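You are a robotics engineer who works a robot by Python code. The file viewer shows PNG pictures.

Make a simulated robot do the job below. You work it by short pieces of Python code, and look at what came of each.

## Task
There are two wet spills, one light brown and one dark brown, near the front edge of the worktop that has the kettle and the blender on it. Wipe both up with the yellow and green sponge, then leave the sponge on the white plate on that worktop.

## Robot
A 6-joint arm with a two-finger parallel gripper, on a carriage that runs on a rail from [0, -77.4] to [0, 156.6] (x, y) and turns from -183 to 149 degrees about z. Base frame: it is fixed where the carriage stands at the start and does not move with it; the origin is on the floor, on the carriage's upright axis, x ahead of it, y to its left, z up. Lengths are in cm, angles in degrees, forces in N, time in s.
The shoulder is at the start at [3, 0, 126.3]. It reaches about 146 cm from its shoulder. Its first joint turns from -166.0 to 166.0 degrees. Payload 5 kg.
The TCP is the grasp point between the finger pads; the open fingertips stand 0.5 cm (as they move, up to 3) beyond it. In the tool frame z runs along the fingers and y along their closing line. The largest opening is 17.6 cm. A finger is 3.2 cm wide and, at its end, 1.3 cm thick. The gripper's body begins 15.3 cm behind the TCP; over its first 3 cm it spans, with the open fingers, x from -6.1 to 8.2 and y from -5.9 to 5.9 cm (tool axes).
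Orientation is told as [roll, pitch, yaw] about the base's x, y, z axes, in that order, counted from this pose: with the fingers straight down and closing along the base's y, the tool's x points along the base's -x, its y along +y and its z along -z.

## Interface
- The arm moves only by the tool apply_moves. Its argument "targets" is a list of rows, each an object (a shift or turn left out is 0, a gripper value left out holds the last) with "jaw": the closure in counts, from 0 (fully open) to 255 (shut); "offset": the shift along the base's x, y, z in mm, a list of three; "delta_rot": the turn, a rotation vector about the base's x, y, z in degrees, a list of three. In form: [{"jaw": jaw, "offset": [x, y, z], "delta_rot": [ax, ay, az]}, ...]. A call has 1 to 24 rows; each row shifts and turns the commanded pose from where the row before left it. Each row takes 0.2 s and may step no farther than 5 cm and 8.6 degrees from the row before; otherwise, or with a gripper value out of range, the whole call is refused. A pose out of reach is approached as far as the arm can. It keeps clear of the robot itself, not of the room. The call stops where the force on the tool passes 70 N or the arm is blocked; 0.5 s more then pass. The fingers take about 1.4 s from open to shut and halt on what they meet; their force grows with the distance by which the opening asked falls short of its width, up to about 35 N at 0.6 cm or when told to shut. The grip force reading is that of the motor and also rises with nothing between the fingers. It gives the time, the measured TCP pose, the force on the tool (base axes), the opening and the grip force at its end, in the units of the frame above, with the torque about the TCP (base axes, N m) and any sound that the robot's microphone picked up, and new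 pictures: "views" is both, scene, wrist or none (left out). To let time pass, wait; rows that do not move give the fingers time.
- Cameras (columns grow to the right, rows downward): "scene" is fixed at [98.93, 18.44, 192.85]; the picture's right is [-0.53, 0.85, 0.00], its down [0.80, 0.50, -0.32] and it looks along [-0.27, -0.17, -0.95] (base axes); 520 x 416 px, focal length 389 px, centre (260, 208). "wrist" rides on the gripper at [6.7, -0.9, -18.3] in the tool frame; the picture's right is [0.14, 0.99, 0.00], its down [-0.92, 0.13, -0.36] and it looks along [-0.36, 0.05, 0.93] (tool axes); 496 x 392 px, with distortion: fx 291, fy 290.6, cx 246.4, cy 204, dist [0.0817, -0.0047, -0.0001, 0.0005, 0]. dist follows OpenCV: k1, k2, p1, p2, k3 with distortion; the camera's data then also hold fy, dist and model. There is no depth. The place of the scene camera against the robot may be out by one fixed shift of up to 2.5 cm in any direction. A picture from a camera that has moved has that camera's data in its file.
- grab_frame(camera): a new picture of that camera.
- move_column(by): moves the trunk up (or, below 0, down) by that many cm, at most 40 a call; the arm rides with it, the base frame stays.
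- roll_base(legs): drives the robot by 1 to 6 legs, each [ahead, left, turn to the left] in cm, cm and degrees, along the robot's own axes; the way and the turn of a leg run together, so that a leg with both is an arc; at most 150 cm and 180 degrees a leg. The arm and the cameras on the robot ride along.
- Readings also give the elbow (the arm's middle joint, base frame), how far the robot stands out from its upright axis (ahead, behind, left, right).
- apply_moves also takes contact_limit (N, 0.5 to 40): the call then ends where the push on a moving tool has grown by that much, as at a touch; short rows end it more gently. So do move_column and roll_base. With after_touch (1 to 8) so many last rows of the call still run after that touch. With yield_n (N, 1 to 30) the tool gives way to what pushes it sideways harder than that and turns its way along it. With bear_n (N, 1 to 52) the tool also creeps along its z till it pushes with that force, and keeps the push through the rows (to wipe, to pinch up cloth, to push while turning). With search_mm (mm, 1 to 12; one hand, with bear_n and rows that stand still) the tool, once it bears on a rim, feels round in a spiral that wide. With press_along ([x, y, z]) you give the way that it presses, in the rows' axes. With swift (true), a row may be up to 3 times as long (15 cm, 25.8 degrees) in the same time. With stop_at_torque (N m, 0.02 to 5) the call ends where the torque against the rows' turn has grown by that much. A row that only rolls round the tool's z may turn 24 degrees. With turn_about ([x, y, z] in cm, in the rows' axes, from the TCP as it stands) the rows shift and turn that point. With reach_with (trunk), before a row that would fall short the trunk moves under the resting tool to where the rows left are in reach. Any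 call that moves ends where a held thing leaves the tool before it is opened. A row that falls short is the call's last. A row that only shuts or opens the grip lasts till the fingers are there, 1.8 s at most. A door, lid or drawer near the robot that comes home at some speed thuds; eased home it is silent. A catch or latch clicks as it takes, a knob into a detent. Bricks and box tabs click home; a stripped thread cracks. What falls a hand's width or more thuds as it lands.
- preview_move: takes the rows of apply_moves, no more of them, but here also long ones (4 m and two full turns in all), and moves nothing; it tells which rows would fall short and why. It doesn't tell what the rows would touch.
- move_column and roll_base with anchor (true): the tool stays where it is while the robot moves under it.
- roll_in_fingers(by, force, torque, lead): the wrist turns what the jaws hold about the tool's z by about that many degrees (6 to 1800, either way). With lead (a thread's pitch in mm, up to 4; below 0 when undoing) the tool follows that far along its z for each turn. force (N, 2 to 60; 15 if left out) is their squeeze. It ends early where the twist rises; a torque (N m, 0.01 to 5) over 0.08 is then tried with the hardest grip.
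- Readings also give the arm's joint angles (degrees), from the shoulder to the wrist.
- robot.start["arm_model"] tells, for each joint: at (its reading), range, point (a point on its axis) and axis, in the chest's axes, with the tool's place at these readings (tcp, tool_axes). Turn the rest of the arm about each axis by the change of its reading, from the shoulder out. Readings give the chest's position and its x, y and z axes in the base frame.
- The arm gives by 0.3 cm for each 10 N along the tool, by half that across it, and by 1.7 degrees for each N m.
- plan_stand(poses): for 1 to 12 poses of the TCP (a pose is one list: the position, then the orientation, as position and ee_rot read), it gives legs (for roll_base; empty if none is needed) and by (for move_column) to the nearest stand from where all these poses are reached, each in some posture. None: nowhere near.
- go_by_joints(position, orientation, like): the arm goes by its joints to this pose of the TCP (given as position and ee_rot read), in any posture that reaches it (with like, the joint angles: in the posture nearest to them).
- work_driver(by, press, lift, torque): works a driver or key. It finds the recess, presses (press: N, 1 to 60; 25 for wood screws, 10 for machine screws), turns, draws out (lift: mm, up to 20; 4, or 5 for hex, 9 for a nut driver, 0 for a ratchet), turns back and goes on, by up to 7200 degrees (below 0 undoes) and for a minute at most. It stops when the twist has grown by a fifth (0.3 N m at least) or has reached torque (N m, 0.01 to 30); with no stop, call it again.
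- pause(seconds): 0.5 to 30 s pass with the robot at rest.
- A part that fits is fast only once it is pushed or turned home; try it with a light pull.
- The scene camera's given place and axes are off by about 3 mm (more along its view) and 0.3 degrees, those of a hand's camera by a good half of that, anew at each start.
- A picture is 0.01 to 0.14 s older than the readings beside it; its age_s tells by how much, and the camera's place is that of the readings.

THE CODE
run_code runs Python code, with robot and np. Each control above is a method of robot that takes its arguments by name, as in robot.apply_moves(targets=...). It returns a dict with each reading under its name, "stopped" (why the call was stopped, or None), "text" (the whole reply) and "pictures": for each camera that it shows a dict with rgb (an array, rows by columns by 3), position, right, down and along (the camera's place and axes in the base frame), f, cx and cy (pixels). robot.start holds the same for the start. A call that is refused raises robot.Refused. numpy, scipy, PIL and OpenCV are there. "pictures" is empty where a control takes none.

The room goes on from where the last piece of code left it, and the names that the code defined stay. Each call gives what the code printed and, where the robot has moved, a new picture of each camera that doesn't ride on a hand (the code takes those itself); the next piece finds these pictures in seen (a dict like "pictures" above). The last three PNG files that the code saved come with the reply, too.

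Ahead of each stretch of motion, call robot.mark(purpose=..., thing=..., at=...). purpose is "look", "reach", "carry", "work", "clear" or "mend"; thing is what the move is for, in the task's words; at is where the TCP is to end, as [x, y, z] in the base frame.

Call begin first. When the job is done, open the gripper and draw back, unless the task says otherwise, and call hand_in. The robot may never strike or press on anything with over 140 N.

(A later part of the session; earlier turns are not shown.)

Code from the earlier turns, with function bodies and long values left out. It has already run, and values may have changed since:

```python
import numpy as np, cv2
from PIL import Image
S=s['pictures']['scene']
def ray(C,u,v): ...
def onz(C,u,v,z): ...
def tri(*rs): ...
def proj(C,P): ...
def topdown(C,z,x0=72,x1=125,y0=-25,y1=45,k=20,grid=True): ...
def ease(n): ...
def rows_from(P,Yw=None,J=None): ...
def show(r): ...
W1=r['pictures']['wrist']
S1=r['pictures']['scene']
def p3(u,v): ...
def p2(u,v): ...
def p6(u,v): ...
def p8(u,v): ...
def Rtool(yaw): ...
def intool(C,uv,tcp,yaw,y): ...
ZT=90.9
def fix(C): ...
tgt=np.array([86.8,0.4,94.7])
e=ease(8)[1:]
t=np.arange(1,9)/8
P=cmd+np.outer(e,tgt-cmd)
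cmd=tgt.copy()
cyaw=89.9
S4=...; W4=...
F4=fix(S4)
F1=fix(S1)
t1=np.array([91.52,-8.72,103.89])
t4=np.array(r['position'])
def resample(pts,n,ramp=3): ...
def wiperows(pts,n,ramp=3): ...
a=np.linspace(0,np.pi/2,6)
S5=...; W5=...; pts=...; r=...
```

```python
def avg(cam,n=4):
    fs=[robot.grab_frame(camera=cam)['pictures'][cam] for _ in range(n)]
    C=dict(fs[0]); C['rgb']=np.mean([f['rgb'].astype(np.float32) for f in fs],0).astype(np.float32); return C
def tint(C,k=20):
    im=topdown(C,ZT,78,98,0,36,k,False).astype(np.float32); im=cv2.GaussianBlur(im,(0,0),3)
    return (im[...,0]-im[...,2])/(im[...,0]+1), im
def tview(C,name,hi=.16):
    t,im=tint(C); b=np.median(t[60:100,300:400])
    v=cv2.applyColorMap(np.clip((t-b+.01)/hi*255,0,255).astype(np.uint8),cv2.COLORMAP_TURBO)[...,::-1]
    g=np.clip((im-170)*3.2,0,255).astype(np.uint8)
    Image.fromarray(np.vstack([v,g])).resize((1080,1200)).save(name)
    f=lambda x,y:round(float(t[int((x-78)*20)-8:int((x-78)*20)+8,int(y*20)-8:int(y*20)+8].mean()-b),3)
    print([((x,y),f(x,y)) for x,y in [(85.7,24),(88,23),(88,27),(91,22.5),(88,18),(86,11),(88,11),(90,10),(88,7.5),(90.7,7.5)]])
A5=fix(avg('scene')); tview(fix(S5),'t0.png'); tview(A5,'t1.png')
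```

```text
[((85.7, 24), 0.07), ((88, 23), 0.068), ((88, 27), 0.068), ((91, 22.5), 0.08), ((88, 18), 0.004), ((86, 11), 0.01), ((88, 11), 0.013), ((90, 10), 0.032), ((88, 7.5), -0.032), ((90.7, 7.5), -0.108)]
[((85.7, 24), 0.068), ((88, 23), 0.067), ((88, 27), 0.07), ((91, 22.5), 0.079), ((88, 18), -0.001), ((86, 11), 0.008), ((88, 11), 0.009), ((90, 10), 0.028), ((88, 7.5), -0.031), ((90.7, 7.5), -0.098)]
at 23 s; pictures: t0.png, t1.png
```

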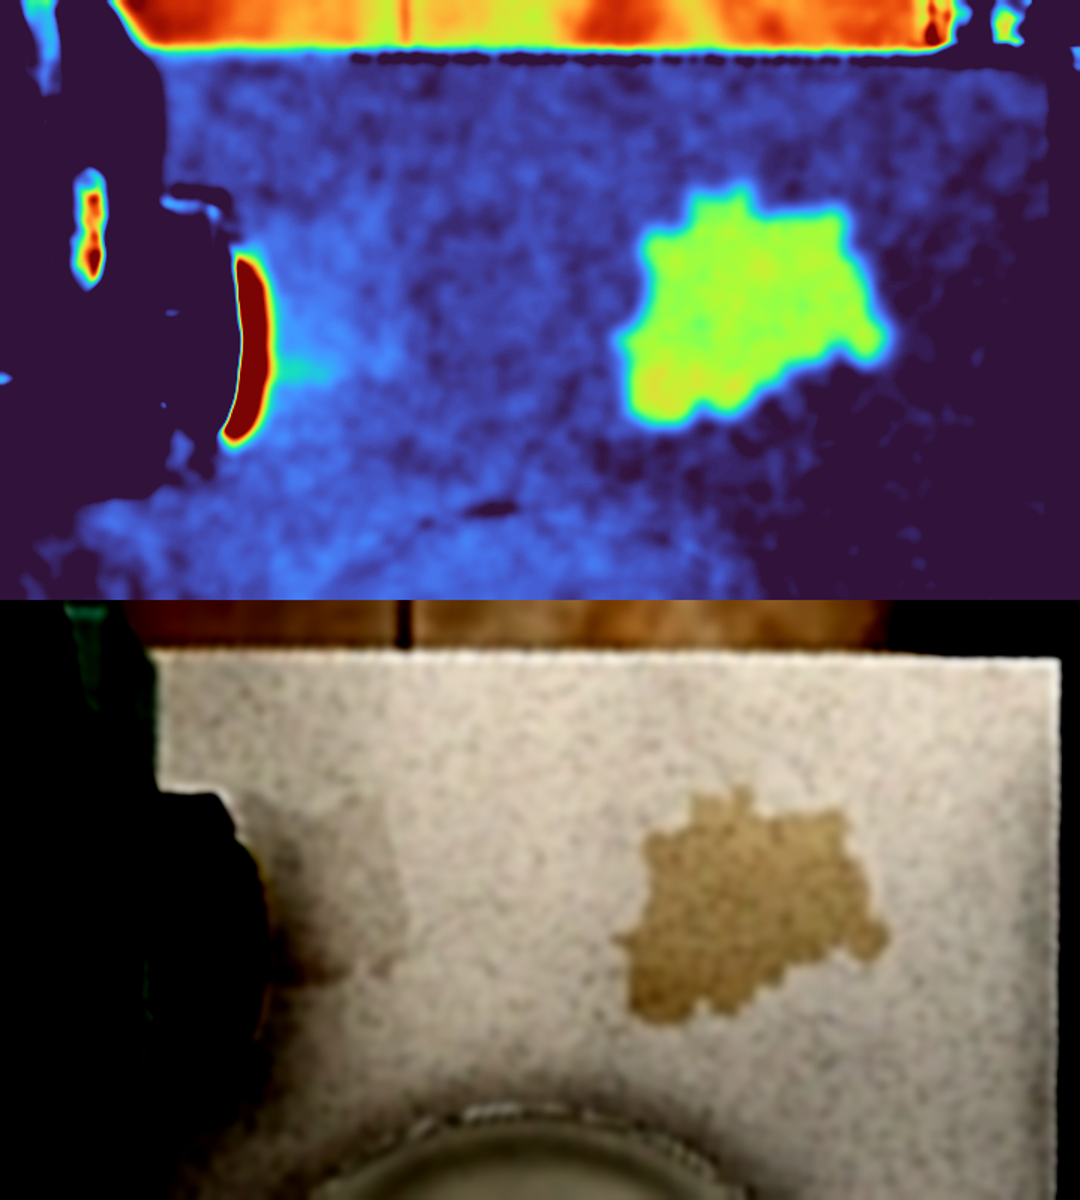

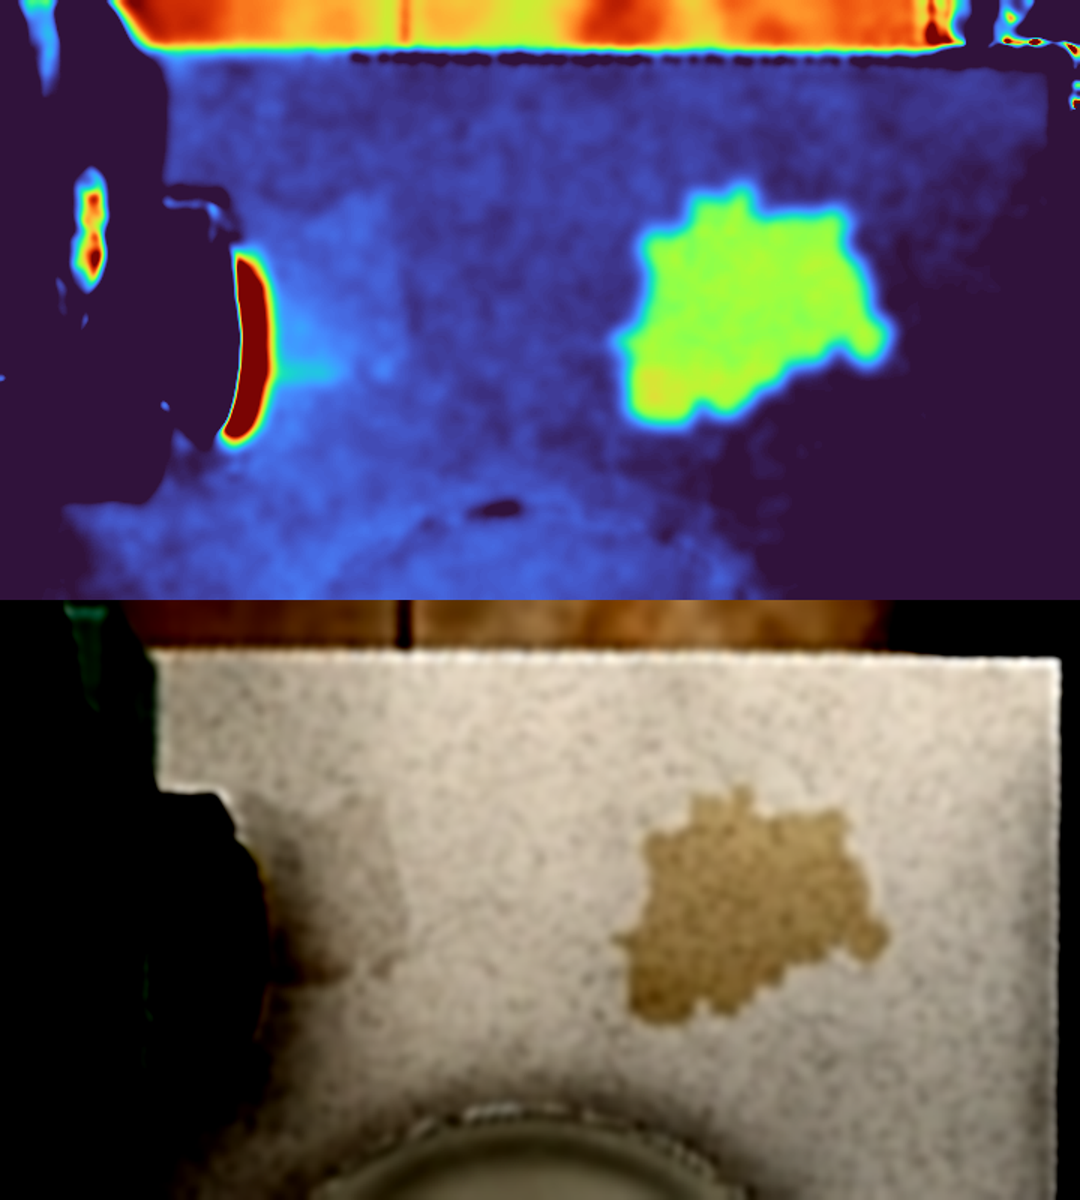

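```python
robot.mark(purpose='work',thing='light brown and dark brown spills',at=[88.3,27.3,94.3])
pts=[(89.7,3.5)]+list(zip(88.7-2*np.sin(a),5.5-2*np.cos(a)))+list(zip(88.3-1.6*np.cos(a),25.7+1.6*np.sin(a)))
r=robot.apply_moves(targets=wiperows(pts,24,2),bear_n=7.5); print(r['position'],r['ee_rot'],r['wrist_force'],r['stopped'],r['grip_force'])
if r['stopped'] is None and r['position'][2]>93.9:
    robot.mark(purpose='work',thing='dark brown and light brown spills',at=[89.9,8,94.3])
    pts=list(zip(88.3+1.6*np.sin(a),25.7+1.6*np.cos(a)))+[(89.9,8)]
    r=robot.apply_moves(targets=wiperows(pts,21,2),bear_n=7.5,views='both'); show(r)
    W6=r['pictures']['wrist']; S6=r['pictures']['scene']
    Image.fromarray(W6['rgb']).resize((1488,1176),Image.BICUBIC).save('w6.png')
    A6=fix(avg('scene')); tview(A6,'t1.png')
```

```text
[88.01, 27.3, 94.21] [0.8, 0.3, 89.8] [-3.8, -1.6, 7.1] None 10.2
t: 32.7
position: [89.81, 8.29, 94.26]
ee_rot: [0.1, -0.4, 89.7]
wrist_force: [0.2, 4.2, 6.8]
moment: [0.21, 0.05, -0.03]
finger_gap: 4.12
grip_force: 9.5
joint angles: [-5.2, 53.2, 0.0, 88.6, 0.7, 38.4, -85.1]
elbow: [57.51, 4.83, 161.62]
joints allow a turn about the tool's z of: [250.0, -80.0]
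trunk travel left (down, up): [-23.0, 12.0]
robot x, y, heading: [0.02, 0.33, 0.1]
stands out: [96.0, 24.7, 179.6, 100.4]
chest position: [0.0, 0.03, 126.29]
chest axes: [[1.0, 0.0, 0.0002], [0.0, 1.0, 0.0], [-0.0002, 0.0, 1.0]]
[((85.7, 24), 0.028), ((88, 23), 0.03), ((88, 27), 0.033), ((91, 22.5), 0.039), ((88, 18), -0.002), ((86, 11), -0.042), ((88, 11), -0.043), ((90, 10), -0.119), ((88, 7.5), -0.154), ((90.7, 7.5), -0.097)]
at 33 s; pictures: scene, w6.png, t1.png
```

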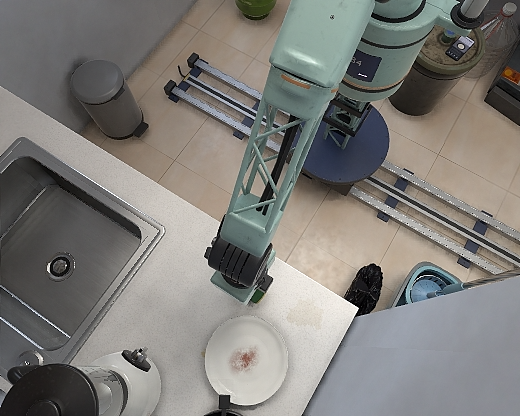

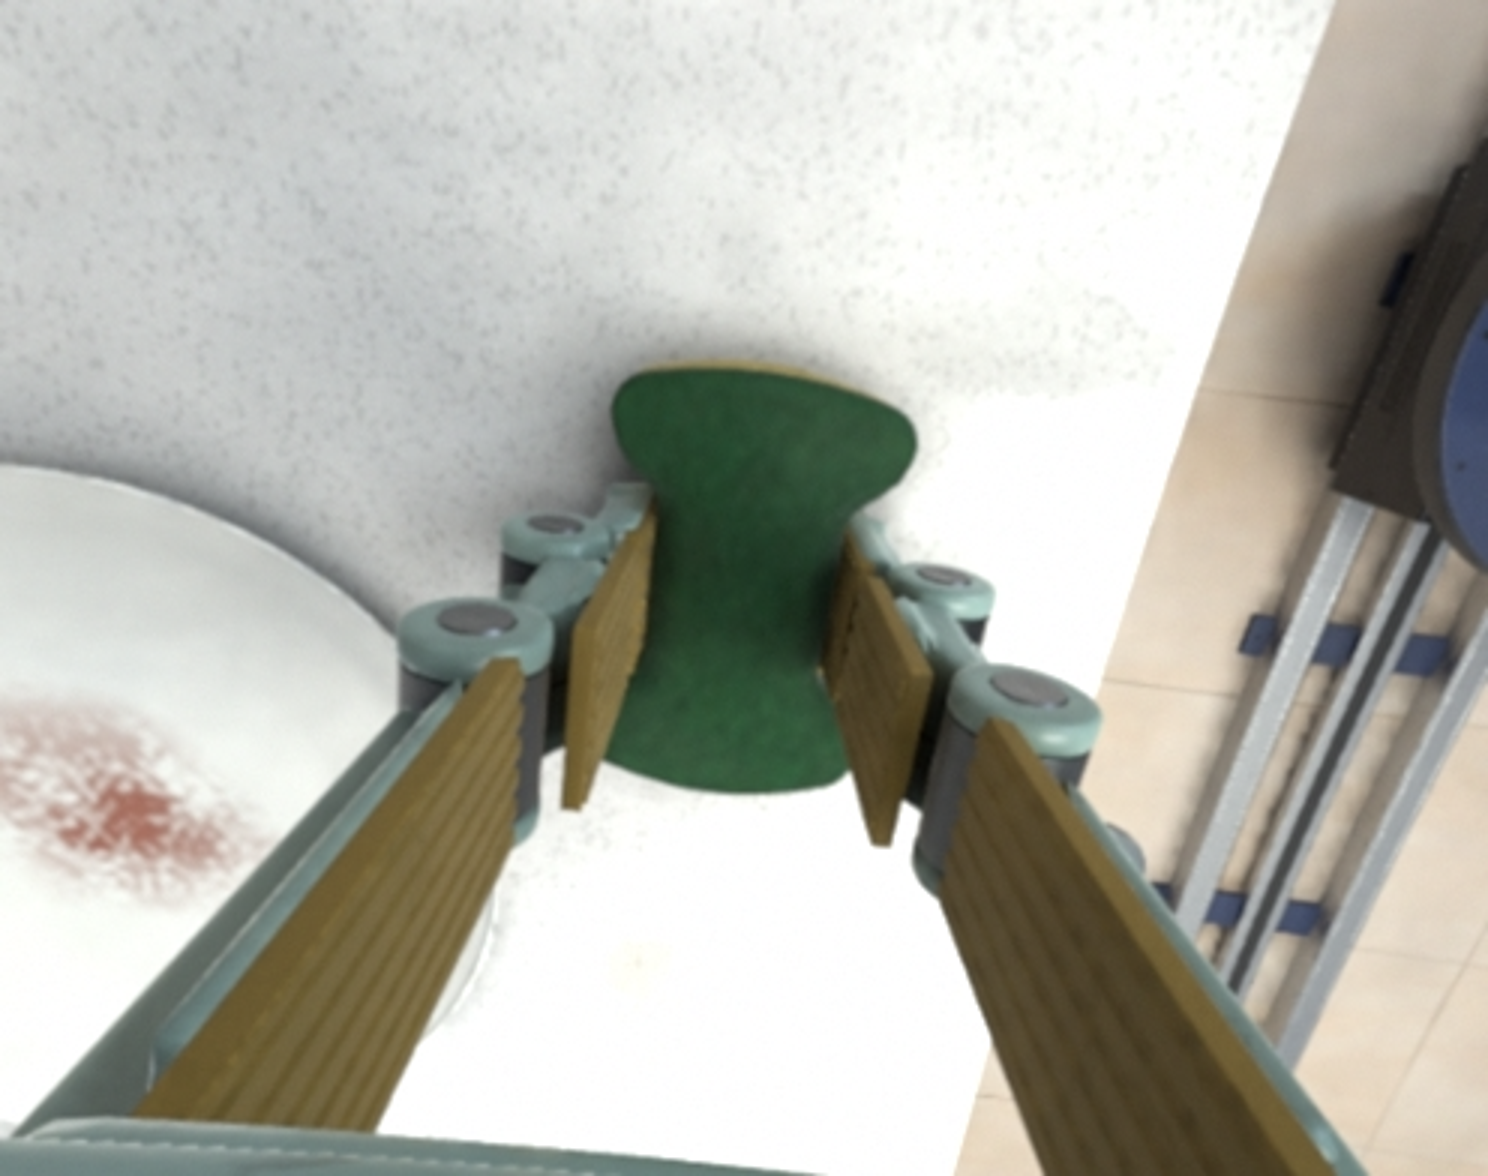

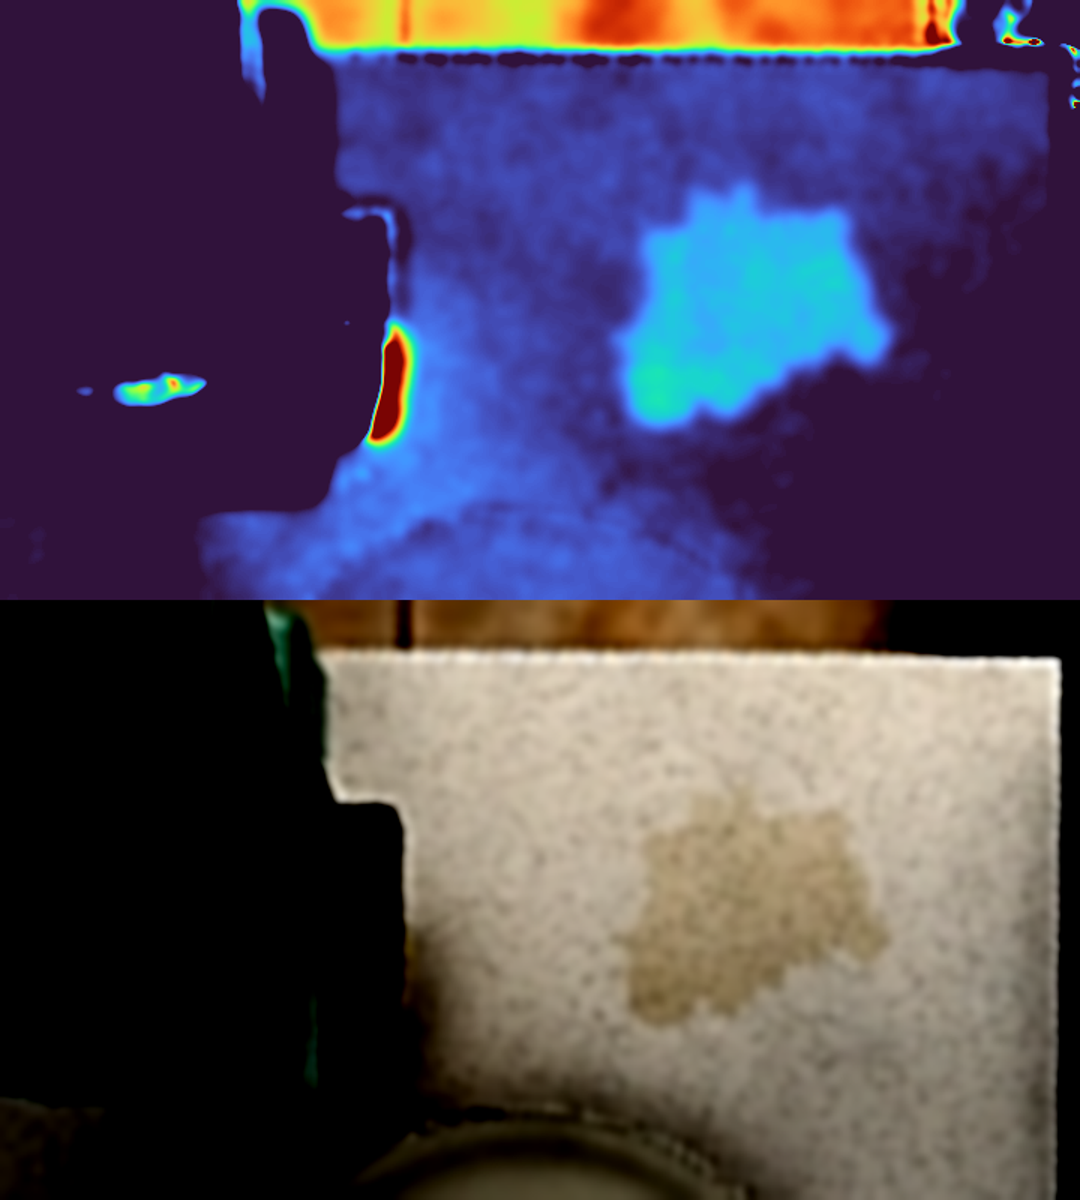

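```python
r=robot.pause(seconds=6); print(r['t'],r['position'],r.get('mean force'))
A7=fix(avg('scene')); tview(A7,'t1.png')
Image.fromarray(topdown(fix(S),92.3,90,124,0,36,30)).save('td.png')
for C,n in ((W1,'W1'),(W4,'W4'),(W5,'W5'),(W6,'W6')):
    im=C['rgb'].astype(float); red=cv2.GaussianBlur(im[...,0]-im[...,1]-0.8*abs(im[...,1]-im[...,2]),(0,0),3); red[:,135:]=0; red[:150]=0
    v,u=np.unravel_index(red.argmax(),red.shape); C['red']=(u,v); print(n,u,v)
print(tri(ray(W1,*W1['red']),ray(W5,*W5['red']),ray(W6,*W6['red'])))
```

```text
38.7 [89.81, 8.3, 94.27] [0.14, 4.34, 6.75]
[((85.7, 24), 0.012), ((88, 23), 0.011), ((88, 27), 0.014), ((91, 22.5), 0.019), ((88, 18), -0.0), ((86, 11), -0.04), ((88, 11), -0.052), ((90, 10), -0.12), ((88, 7.5), -0.157), ((90.7, 7.5), -0.096)]
W1 108 334
W4 8 200
W5 48 313
W6 44 270
(array([104.8 ,  17.11,  92.06]), [np.float64(0.05875415636313507), np.float64(0.009883849943658743), np.float64(0.04938614420020409)])
at 39 s; pictures: scene, t1.png, td.png
```

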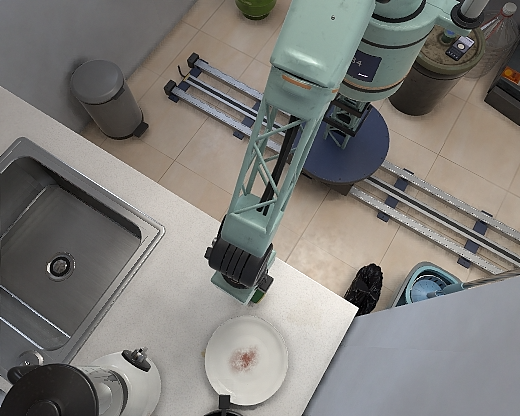

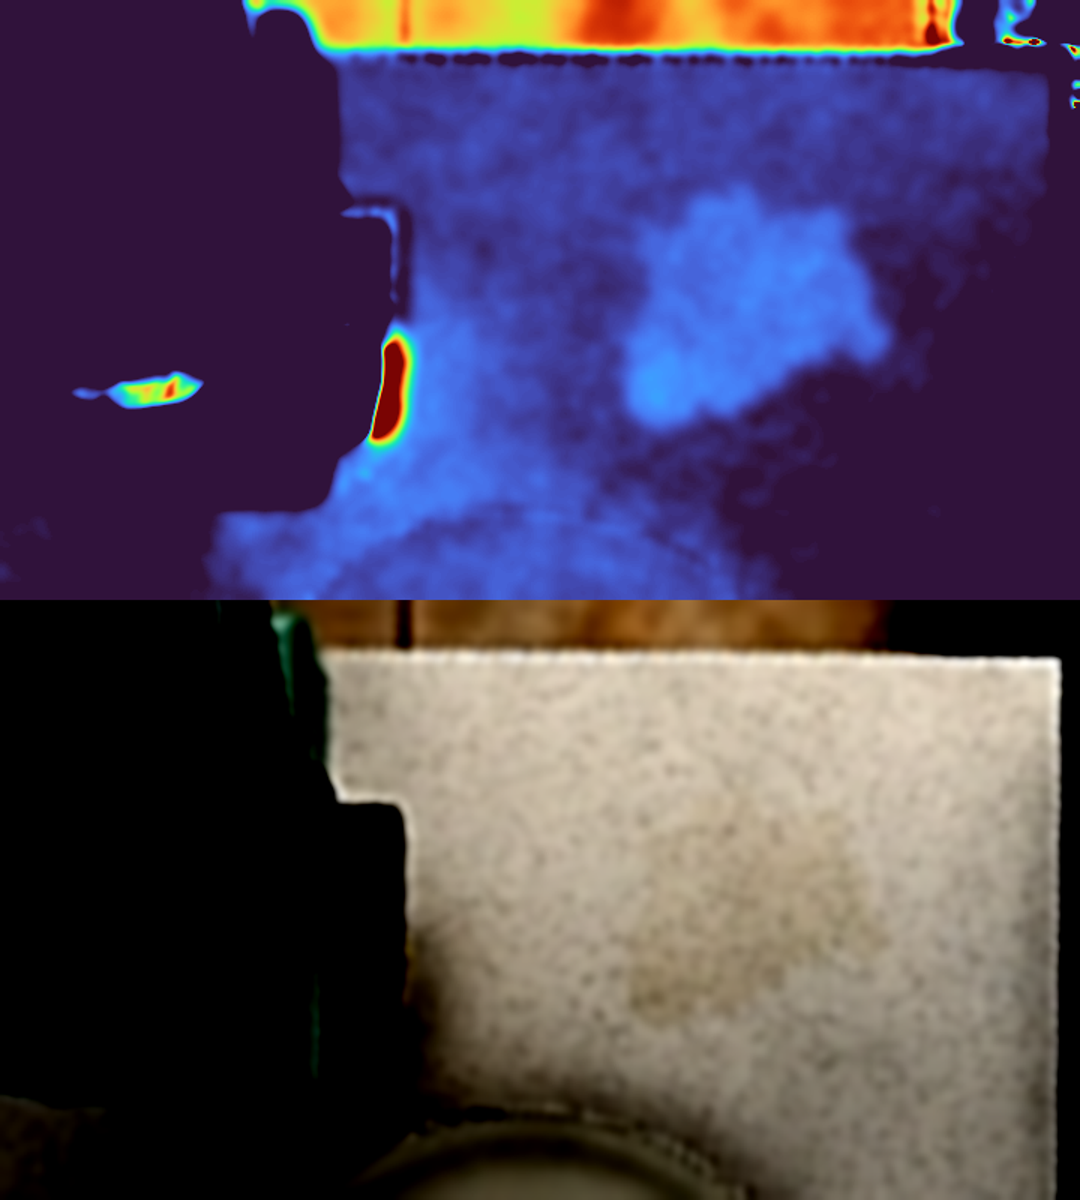

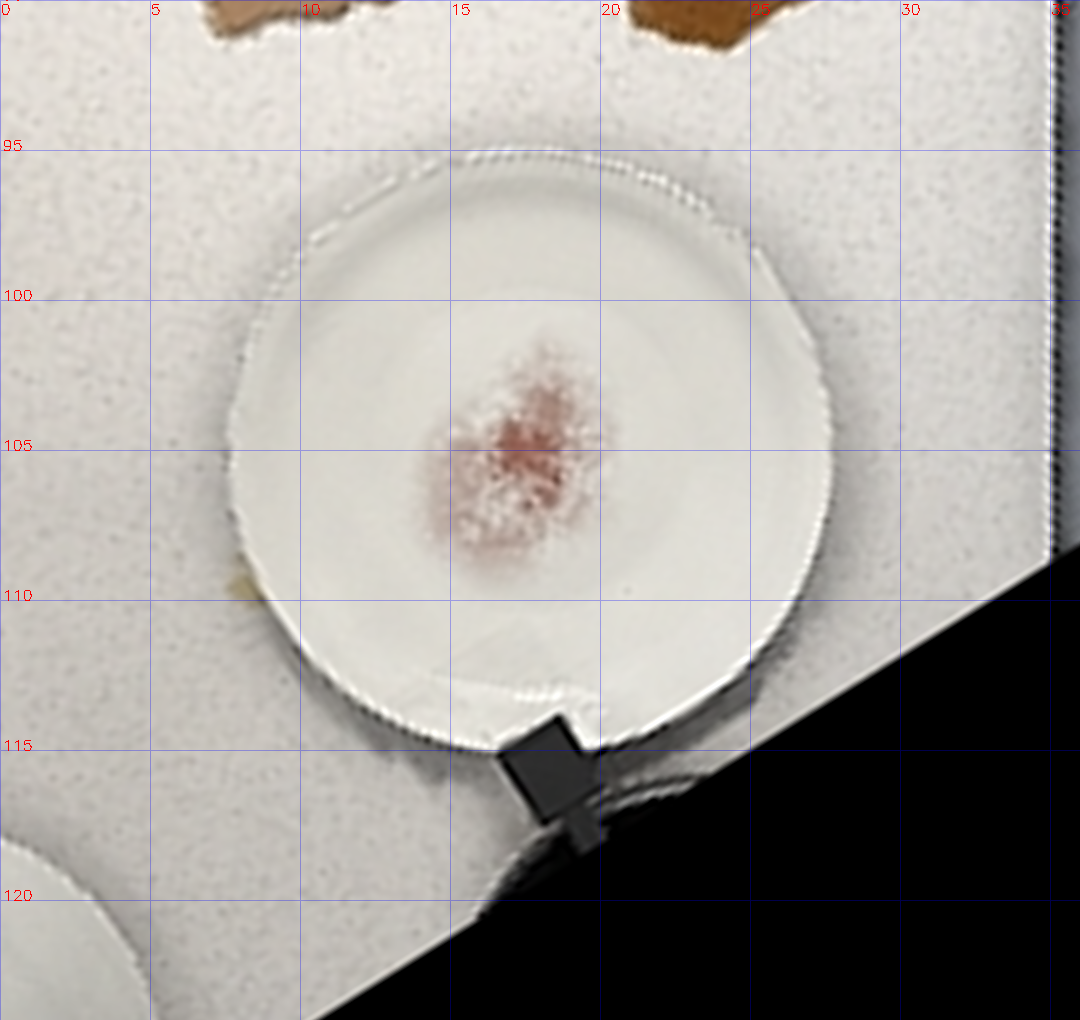

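```python
def intoolx(C,uv,tcp,yaw,x):
    o,d=ray(C,*uv);R=Rtool(yaw);o=R.T@(o-tcp);d=R.T@d
    return o+d*(x-o[0])/d[0]
for uv in [(163,620),(1320,765),(342,518),(1143,622)]:
    print('9.7',[intoolx(W1,p3(*uv),t1,92.7,x) for x in (1.6,2.0)])
for uv in [(400,640),(1102,715),(502,533),(993,590)]:
    print('4.1',[intoolx(W4,p3(*uv),t4,89.7,x) for x in (1.6,2.0)])
for z in (107,112,116): print(z,onz(F1,*p3(447,790),z)-t1,onz(F1,*p3(500,821),z)-t1)
for z in (95,100,105,110,115,120): print('kettle part',onz(fix(S),*p6(540,1108),z),onz(fix(S),*p6(474,1108),z))
Image.fromarray(S['rgb'][376:416,190:270]).resize((1280,640),Image.BICUBIC).point(lambda v:int(255*(v/255)**.55)).save('k.png')
Image.fromarray(S1['rgb'][190:290,110:220]).resize((1210,1100),Image.BICUBIC).save('g.png')
```

```text
9.7 [array([ 1.6 , -7.47, -7.93]), array([ 2.  , -6.96, -8.75])]
9.7 [array([ 1.6 ,  7.5 , -7.95]), array([ 2.  ,  6.83, -8.77])]
9.7 [array([ 1.6 , -7.39, -2.96]), array([ 2.  , -6.88, -4.18])]
9.7 [array([ 1.6 ,  7.41, -2.88]), array([ 2.  ,  6.75, -4.1 ])]
4.1 [array([ 1.6 , -4.88, -7.55]), array([ 2.  , -4.59, -8.39])]
4.1 [array([ 1.6 ,  4.86, -7.16]), array([ 2.  ,  4.39, -8.04])]
4.1 [array([ 1.6 , -4.83, -2.33]), array([ 2.  , -4.54, -3.59])]
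4.1 [array([ 1.6 ,  4.79, -1.87]), array([ 2.  ,  4.33, -3.16])]
107 [ 7.51 -2.57  3.11] [7.29 2.13 3.11]
112 [ 7.55 -0.85  8.11] [7.34 3.58 8.11]
116 [ 7.58  0.53 12.11] [ 7.38  4.74 12.11]
kettle part [113.33  18.61  95.  ] [114.66  16.48  95.  ]
kettle part [112.63  18.6  100.  ] [113.89  16.57 100.  ]
kettle part [111.93  18.58 105.  ] [113.13  16.67 105.  ]
kettle part [111.24  18.57 110.  ] [112.36  16.76 110.  ]
kettle part [110.54  18.55 115.  ] [111.6   16.85 115.  ]
kettle part [109.85  18.53 120.  ] [110.84  16.95 120.  ]
at 39 s; pictures: k.png, g.png
```

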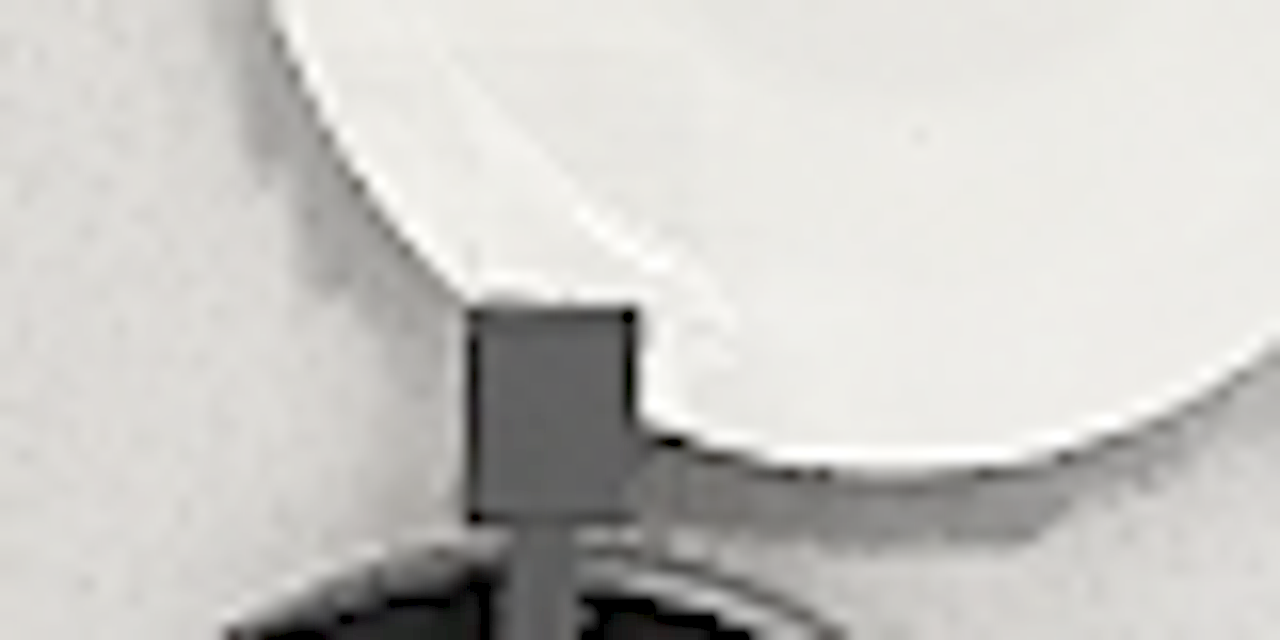

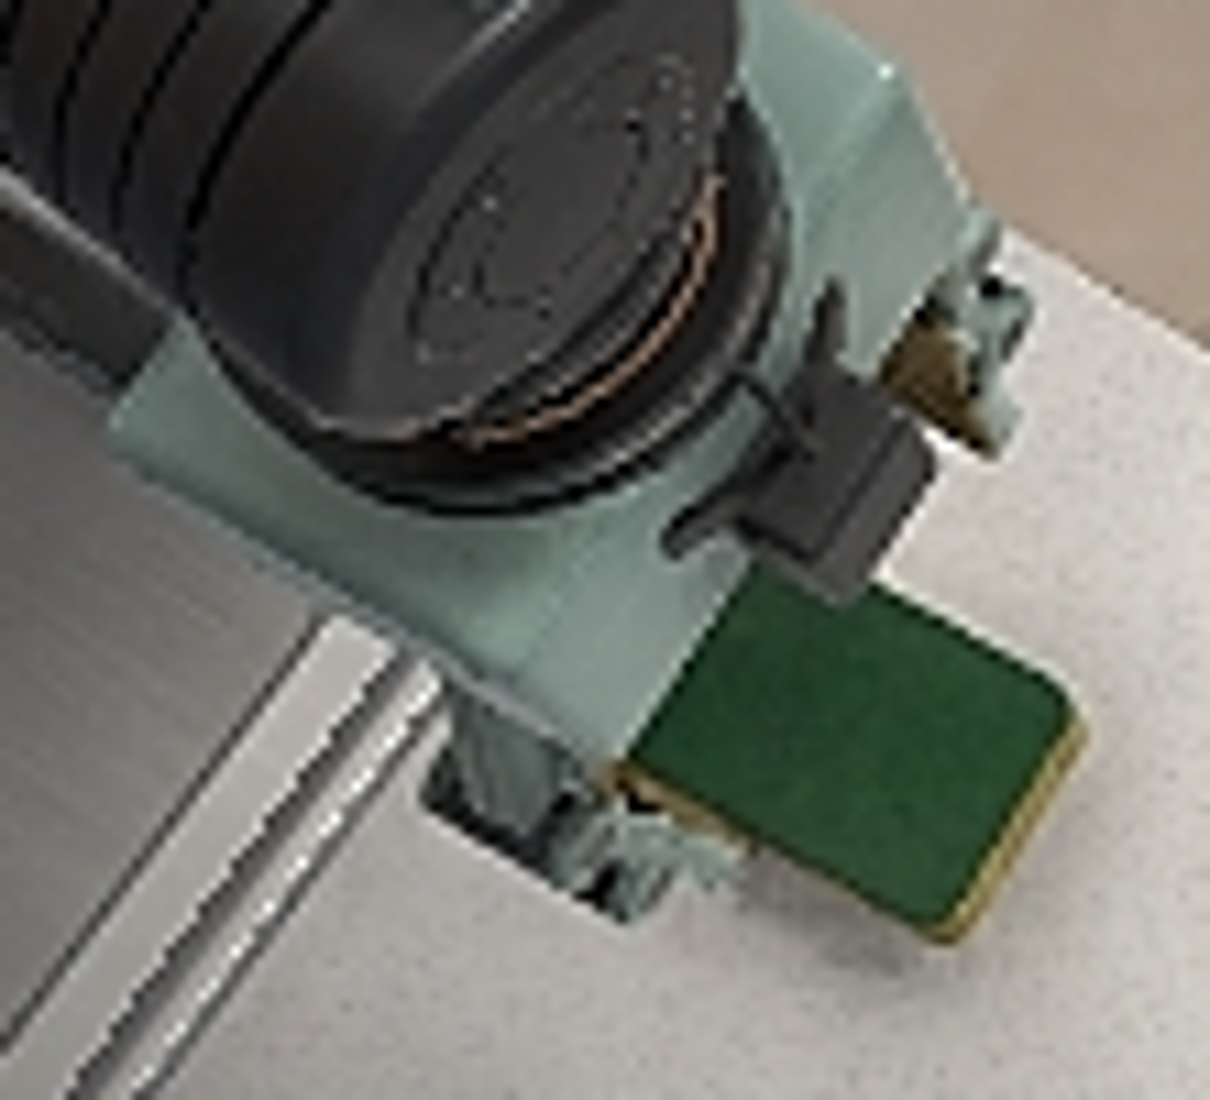

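```python
robot.mark(purpose='carry',thing='sponge to the white plate',at=[102.7,17.2,95.6])
cmd=np.array([89.9,8.0,94.1]); cyaw=89.9
B=np.array([cmd,[89.9,8.0,102.5],[100.5,16.0,101.5],[102.7,17.2,97.6]])
t=np.linspace(0,1,60)[:,None]
curve=(1-t)**3*B[0]+3*(1-t)**2*t*B[1]+3*(1-t)*t**2*B[2]+t**3*B[3]
P=resample(curve,12,3)[1:]; print(P)
r=robot.apply_moves(targets=rows_from(P),views='both'); show(r); cmd=P[-1].copy()
W8=r['pictures']['wrist']; S8=r['pictures']['scene']
Image.fromarray(W8['rgb']).resize((1488,1176),Image.BICUBIC).save('w8.png')
Image.fromarray(S8['rgb'][210:416,140:380]).resize((1200,1030),Image.BICUBIC).save('s8.png')
```

```text
[[ 89.93   8.02  94.77]
 [ 90.13   8.17  96.08]
 [ 90.88   8.74  97.85]
 [ 92.08   9.64  99.17]
 [ 93.55  10.73 100.  ]
 [ 95.13  11.9  100.42]
 [ 96.75  13.09 100.5 ]
 [ 98.37  14.26 100.3 ]
 [ 99.96  15.39  99.8 ]
 [101.46  16.42  98.96]
 [102.34  16.99  98.12]
 [102.7   17.2   97.6 ]]
t: 41.5
position: [102.75, 17.22, 97.43]
ee_rot: [0.3, -0.2, 89.6]
wrist_force: [-0.2, 0.2, 0.0]
moment: [-0.01, -0.02, 0.02]
finger_gap: 4.12
grip_force: 10.1
joint angles: [-9.8, 62.1, 0.0, 61.1, 0.3, 57.1, -80.1]
elbow: [61.82, 10.11, 152.71]
joints allow a turn about the tool's z of: [250.0, -90.0]
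trunk travel left (down, up): [-23.0, 12.0]
robot x, y, heading: [0.02, 0.33, 0.1]
stands out: [108.9, 24.7, 179.6, 100.4]
chest position: [0.01, 0.03, 126.29]
chest axes: [[1.0, 0.0, 0.0001], [0.0, 1.0, 0.0], [-0.0001, 0.0, 1.0]]
at 41 s; pictures: scene, w8.png, s8.png
```

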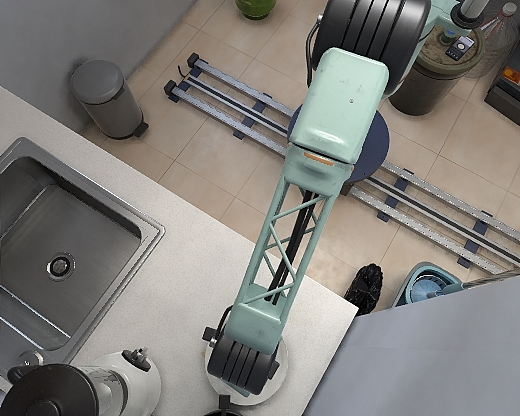

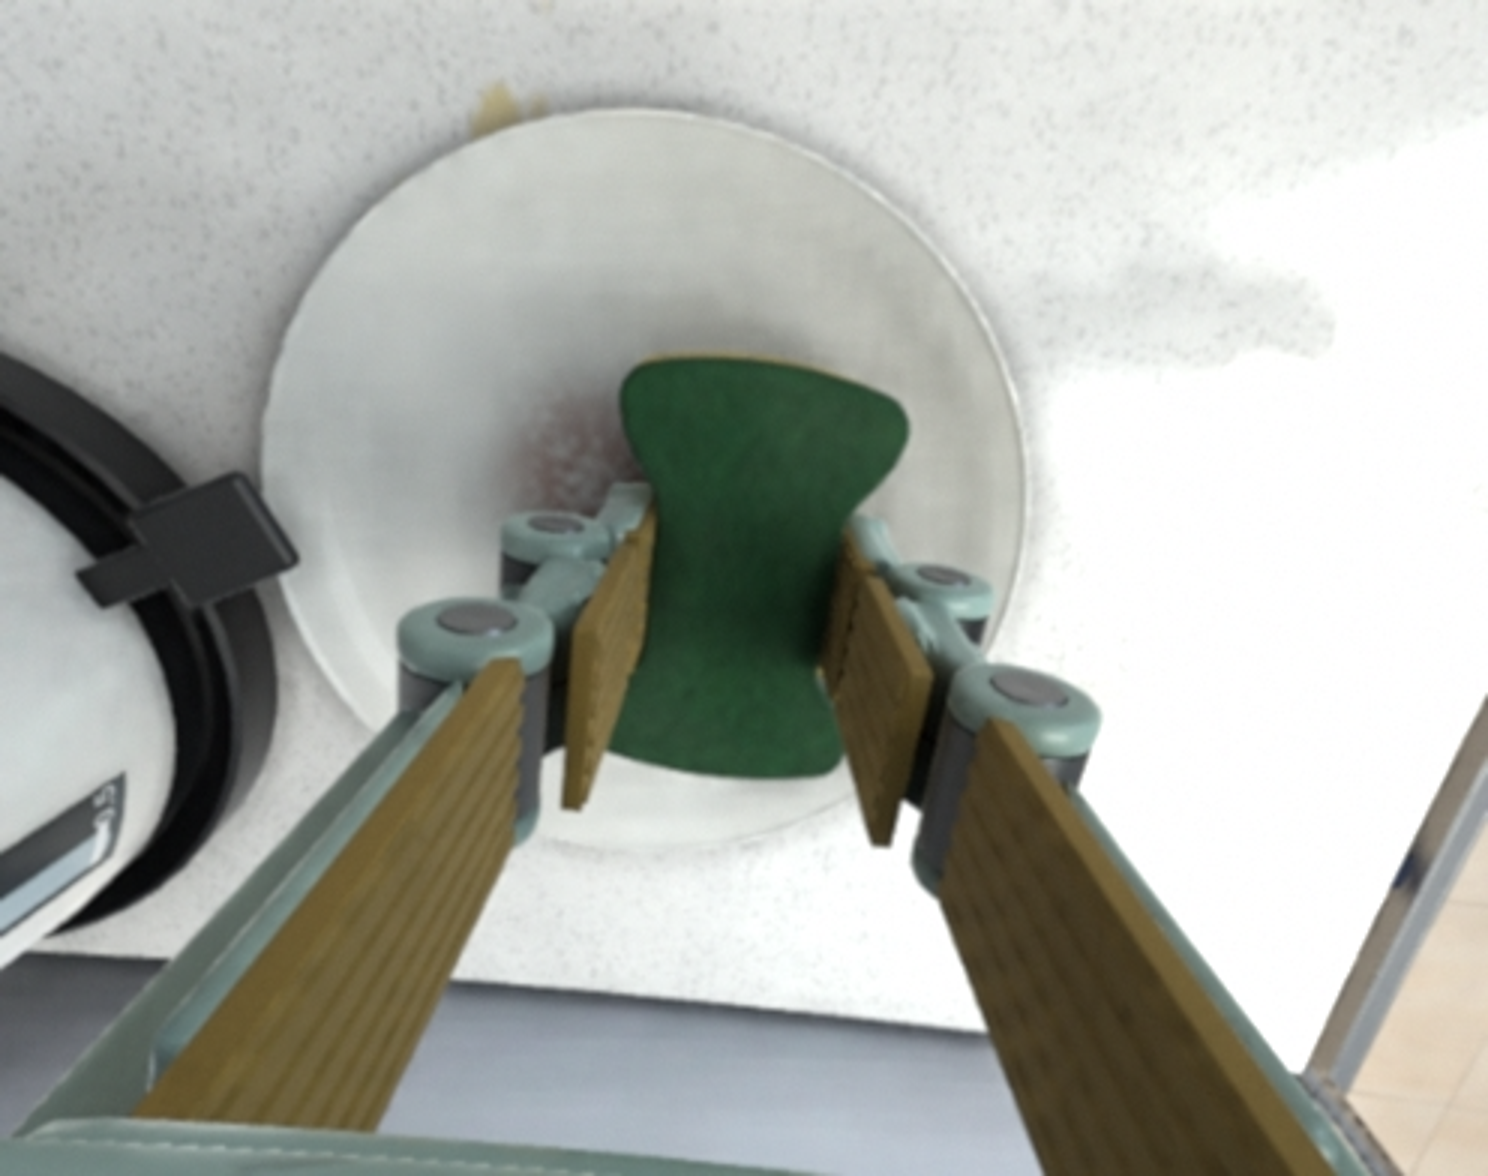

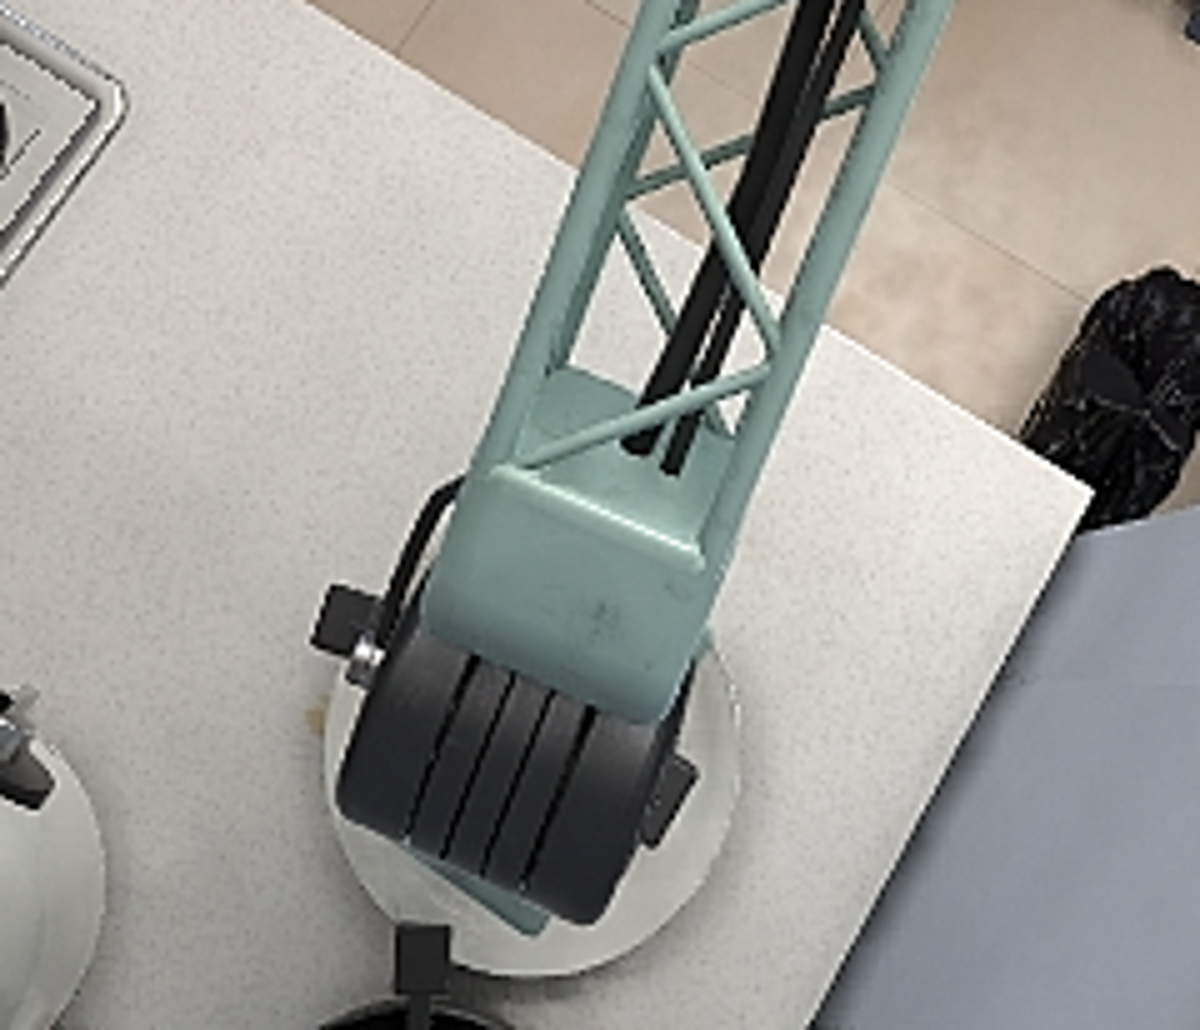

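```python
print('lever',tri(ray(fix(S),*p6(540,1108)),ray(W8,*p3(298,562))))
Image.fromarray(topdown(W8,ZT,77,102,-2,40,25)).save('td.png')
robot.mark(purpose='carry',thing='sponge onto the white plate',at=[104.1,17.5,95.3])
rows=[{'offset':[4.5,1,-3]},{'offset':[4.5,1,-3.5]},{'offset':[3,1,-4]},{'offset':[1.5,0,-4]}]+[{'offset':[0,0,-3]}]*2+[{'offset':[0,0,-2]}]*4
r=robot.apply_moves(targets=rows,contact_limit=2.0,views='both'); show(r)
W9=r['pictures']['wrist']; Image.fromarray(W9['rgb']).resize((992,784),Image.BICUBIC).save('w9.png')
```

```text
lever (array([113.36,  18.61,  94.82]), [np.float64(0.008575186452146189), np.float64(0.008575186452146655)])
t: 43.7
position: [104.02, 17.58, 95.28]
ee_rot: [-0.3, 0.0, 89.8]
wrist_force: [0.1, 0.2, 1.3]
moment: [-0.01, 0.0, 0.02]
finger_gap: 4.12
grip_force: 10.0
joint angles: [-9.9, 64.2, 0.0, 58.9, 0.0, 56.6, -79.9]
elbow: [62.51, 10.47, 150.45]
joints allow a turn about the tool's z of: [250.0, -90.0]
trunk travel left (down, up): [-23.0, 12.0]
robot x, y, heading: [0.02, 0.33, 0.1]
stands out: [109.9, 24.7, 179.6, 100.4]
chest position: [0.03, 0.03, 126.28]
chest axes: [[1.0, 0.0, -0.0001], [0.0, 1.0, 0.0], [0.0001, 0.0, 1.0]]
stopped in row 8: the force on the tool changed by as much as was asked; the commanded pose now lies on the row's line, as far along as the tool got
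at 44 s; pictures: scene, td.png, w9.png
```

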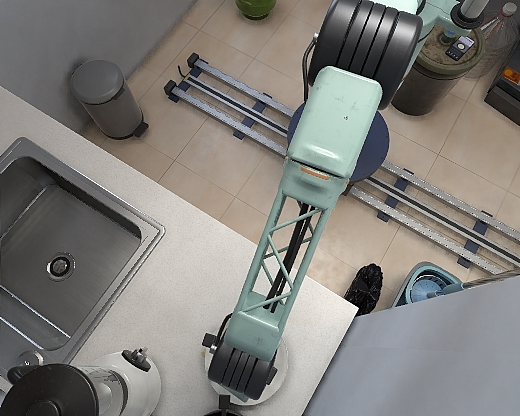

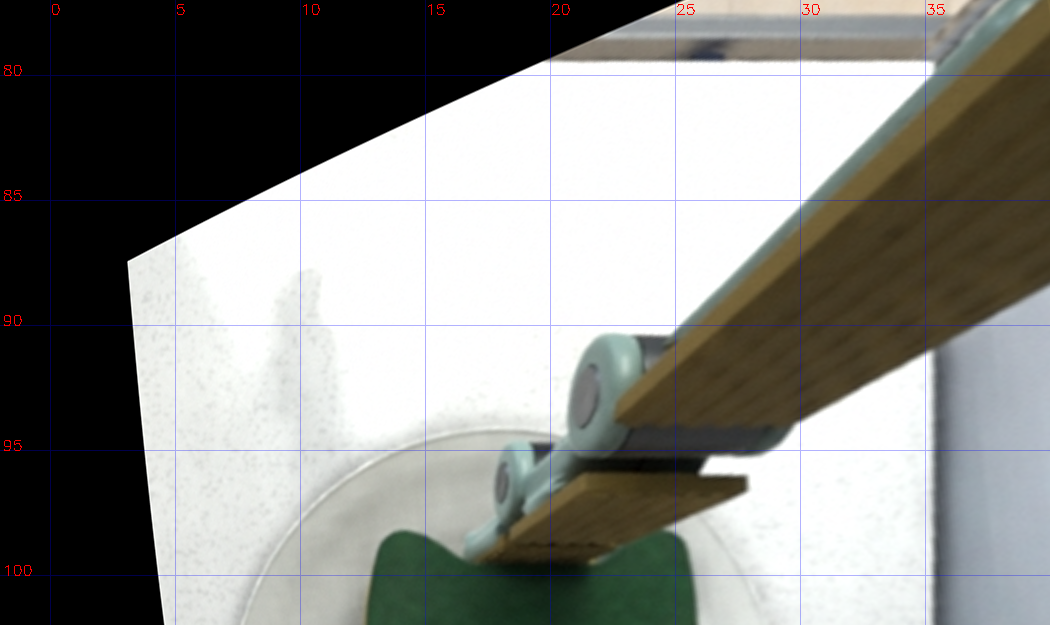

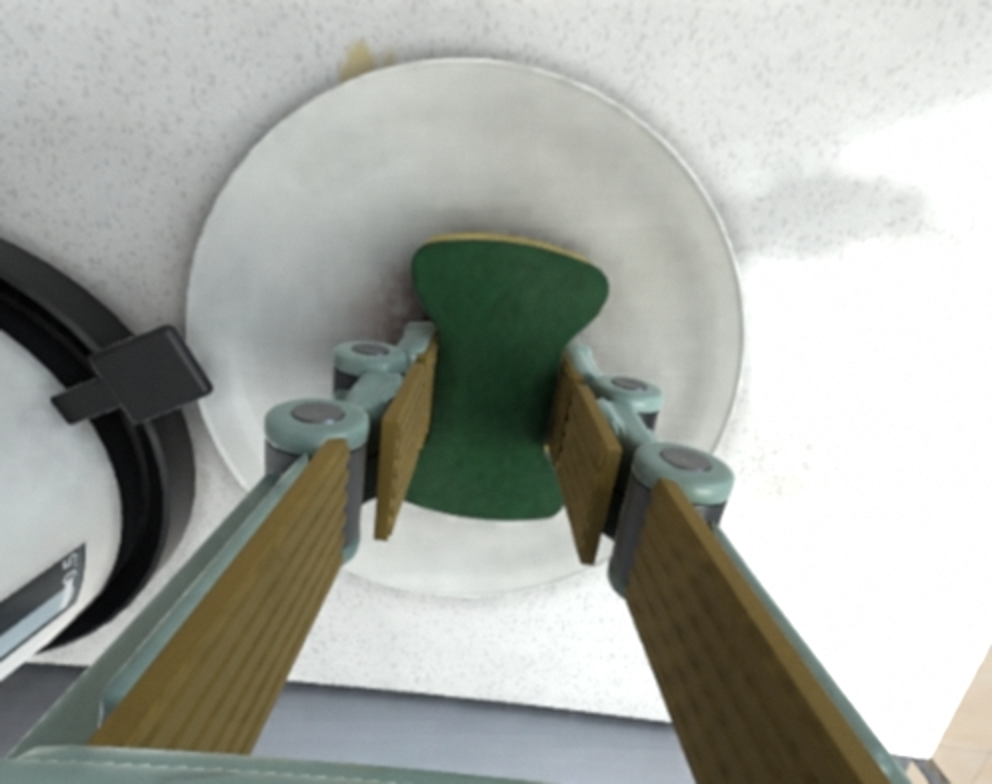

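```python
robot.mark(purpose='clear',thing='sponge on the white plate',at=[84,-3,113])
cmd=np.array(r['position'])
B=np.array([cmd+[0,0,3],cmd+[0,0,14],[94,8,112],[84,-3,113]])
curve=np.vstack([cmd,(1-t)**3*B[0]+3*(1-t)**2*t*B[1]+3*(1-t)*t**2*B[2]+t**3*B[3]])
P=resample(curve,15,3)[1:]
J=np.interp(np.arange(15),[0,6,14],[136,136,0])
r=robot.apply_moves(targets=[{'jaw':136}]+rows_from(P,None,J),views='both'); show(r); cmd=P[-1].copy()
WA=r['pictures']['wrist']; SA=r['pictures']['scene']
Image.fromarray(WA['rgb']).resize((992,784),Image.BICUBIC).save('wa.png')
Image.fromarray(np.hstack([S['rgb'][210:416,140:380],SA['rgb'][210:416,140:380]])).resize((1920,824),Image.BICUBIC).save('sa.png')
tview(fix(avg('scene')),'t1.png')
```

```text
t: 48.0
position: [83.95, -3.16, 112.96]
ee_rot: [-0.1, -0.1, 89.9]
wrist_force: [0.6, -0.2, -0.3]
moment: [0.02, -0.03, 0.03]
finger_gap: 17.56
grip_force: 0.0
joint angles: [2.2, 37.8, 0.0, 95.0, 0.2, 47.1, -92.3]
elbow: [46.14, -1.76, 175.04]
joints allow a turn about the tool's z of: [260.0, -80.0]
trunk travel left (down, up): [-23.0, 12.0]
robot x, y, heading: [0.02, 0.33, 0.1]
stands out: [95.9, 24.7, 179.6, 100.4]
chest position: [0.03, 0.03, 126.28]
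chest axes: [[1.0, 0.0, -0.0001], [0.0, 1.0, 0.0], [0.0001, 0.0, 1.0]]
[((85.7, 24), 0.005), ((88, 23), 0.005), ((88, 27), 0.007), ((91, 22.5), 0.016), ((88, 18), 0.0), ((86, 11), 0.0), ((88, 11), -0.001), ((90, 10), -0.001), ((88, 7.5), -0.002), ((90.7, 7.5), 0.001)]
at 48 s; pictures: scene, wa.png, sa.png, t1.png
```

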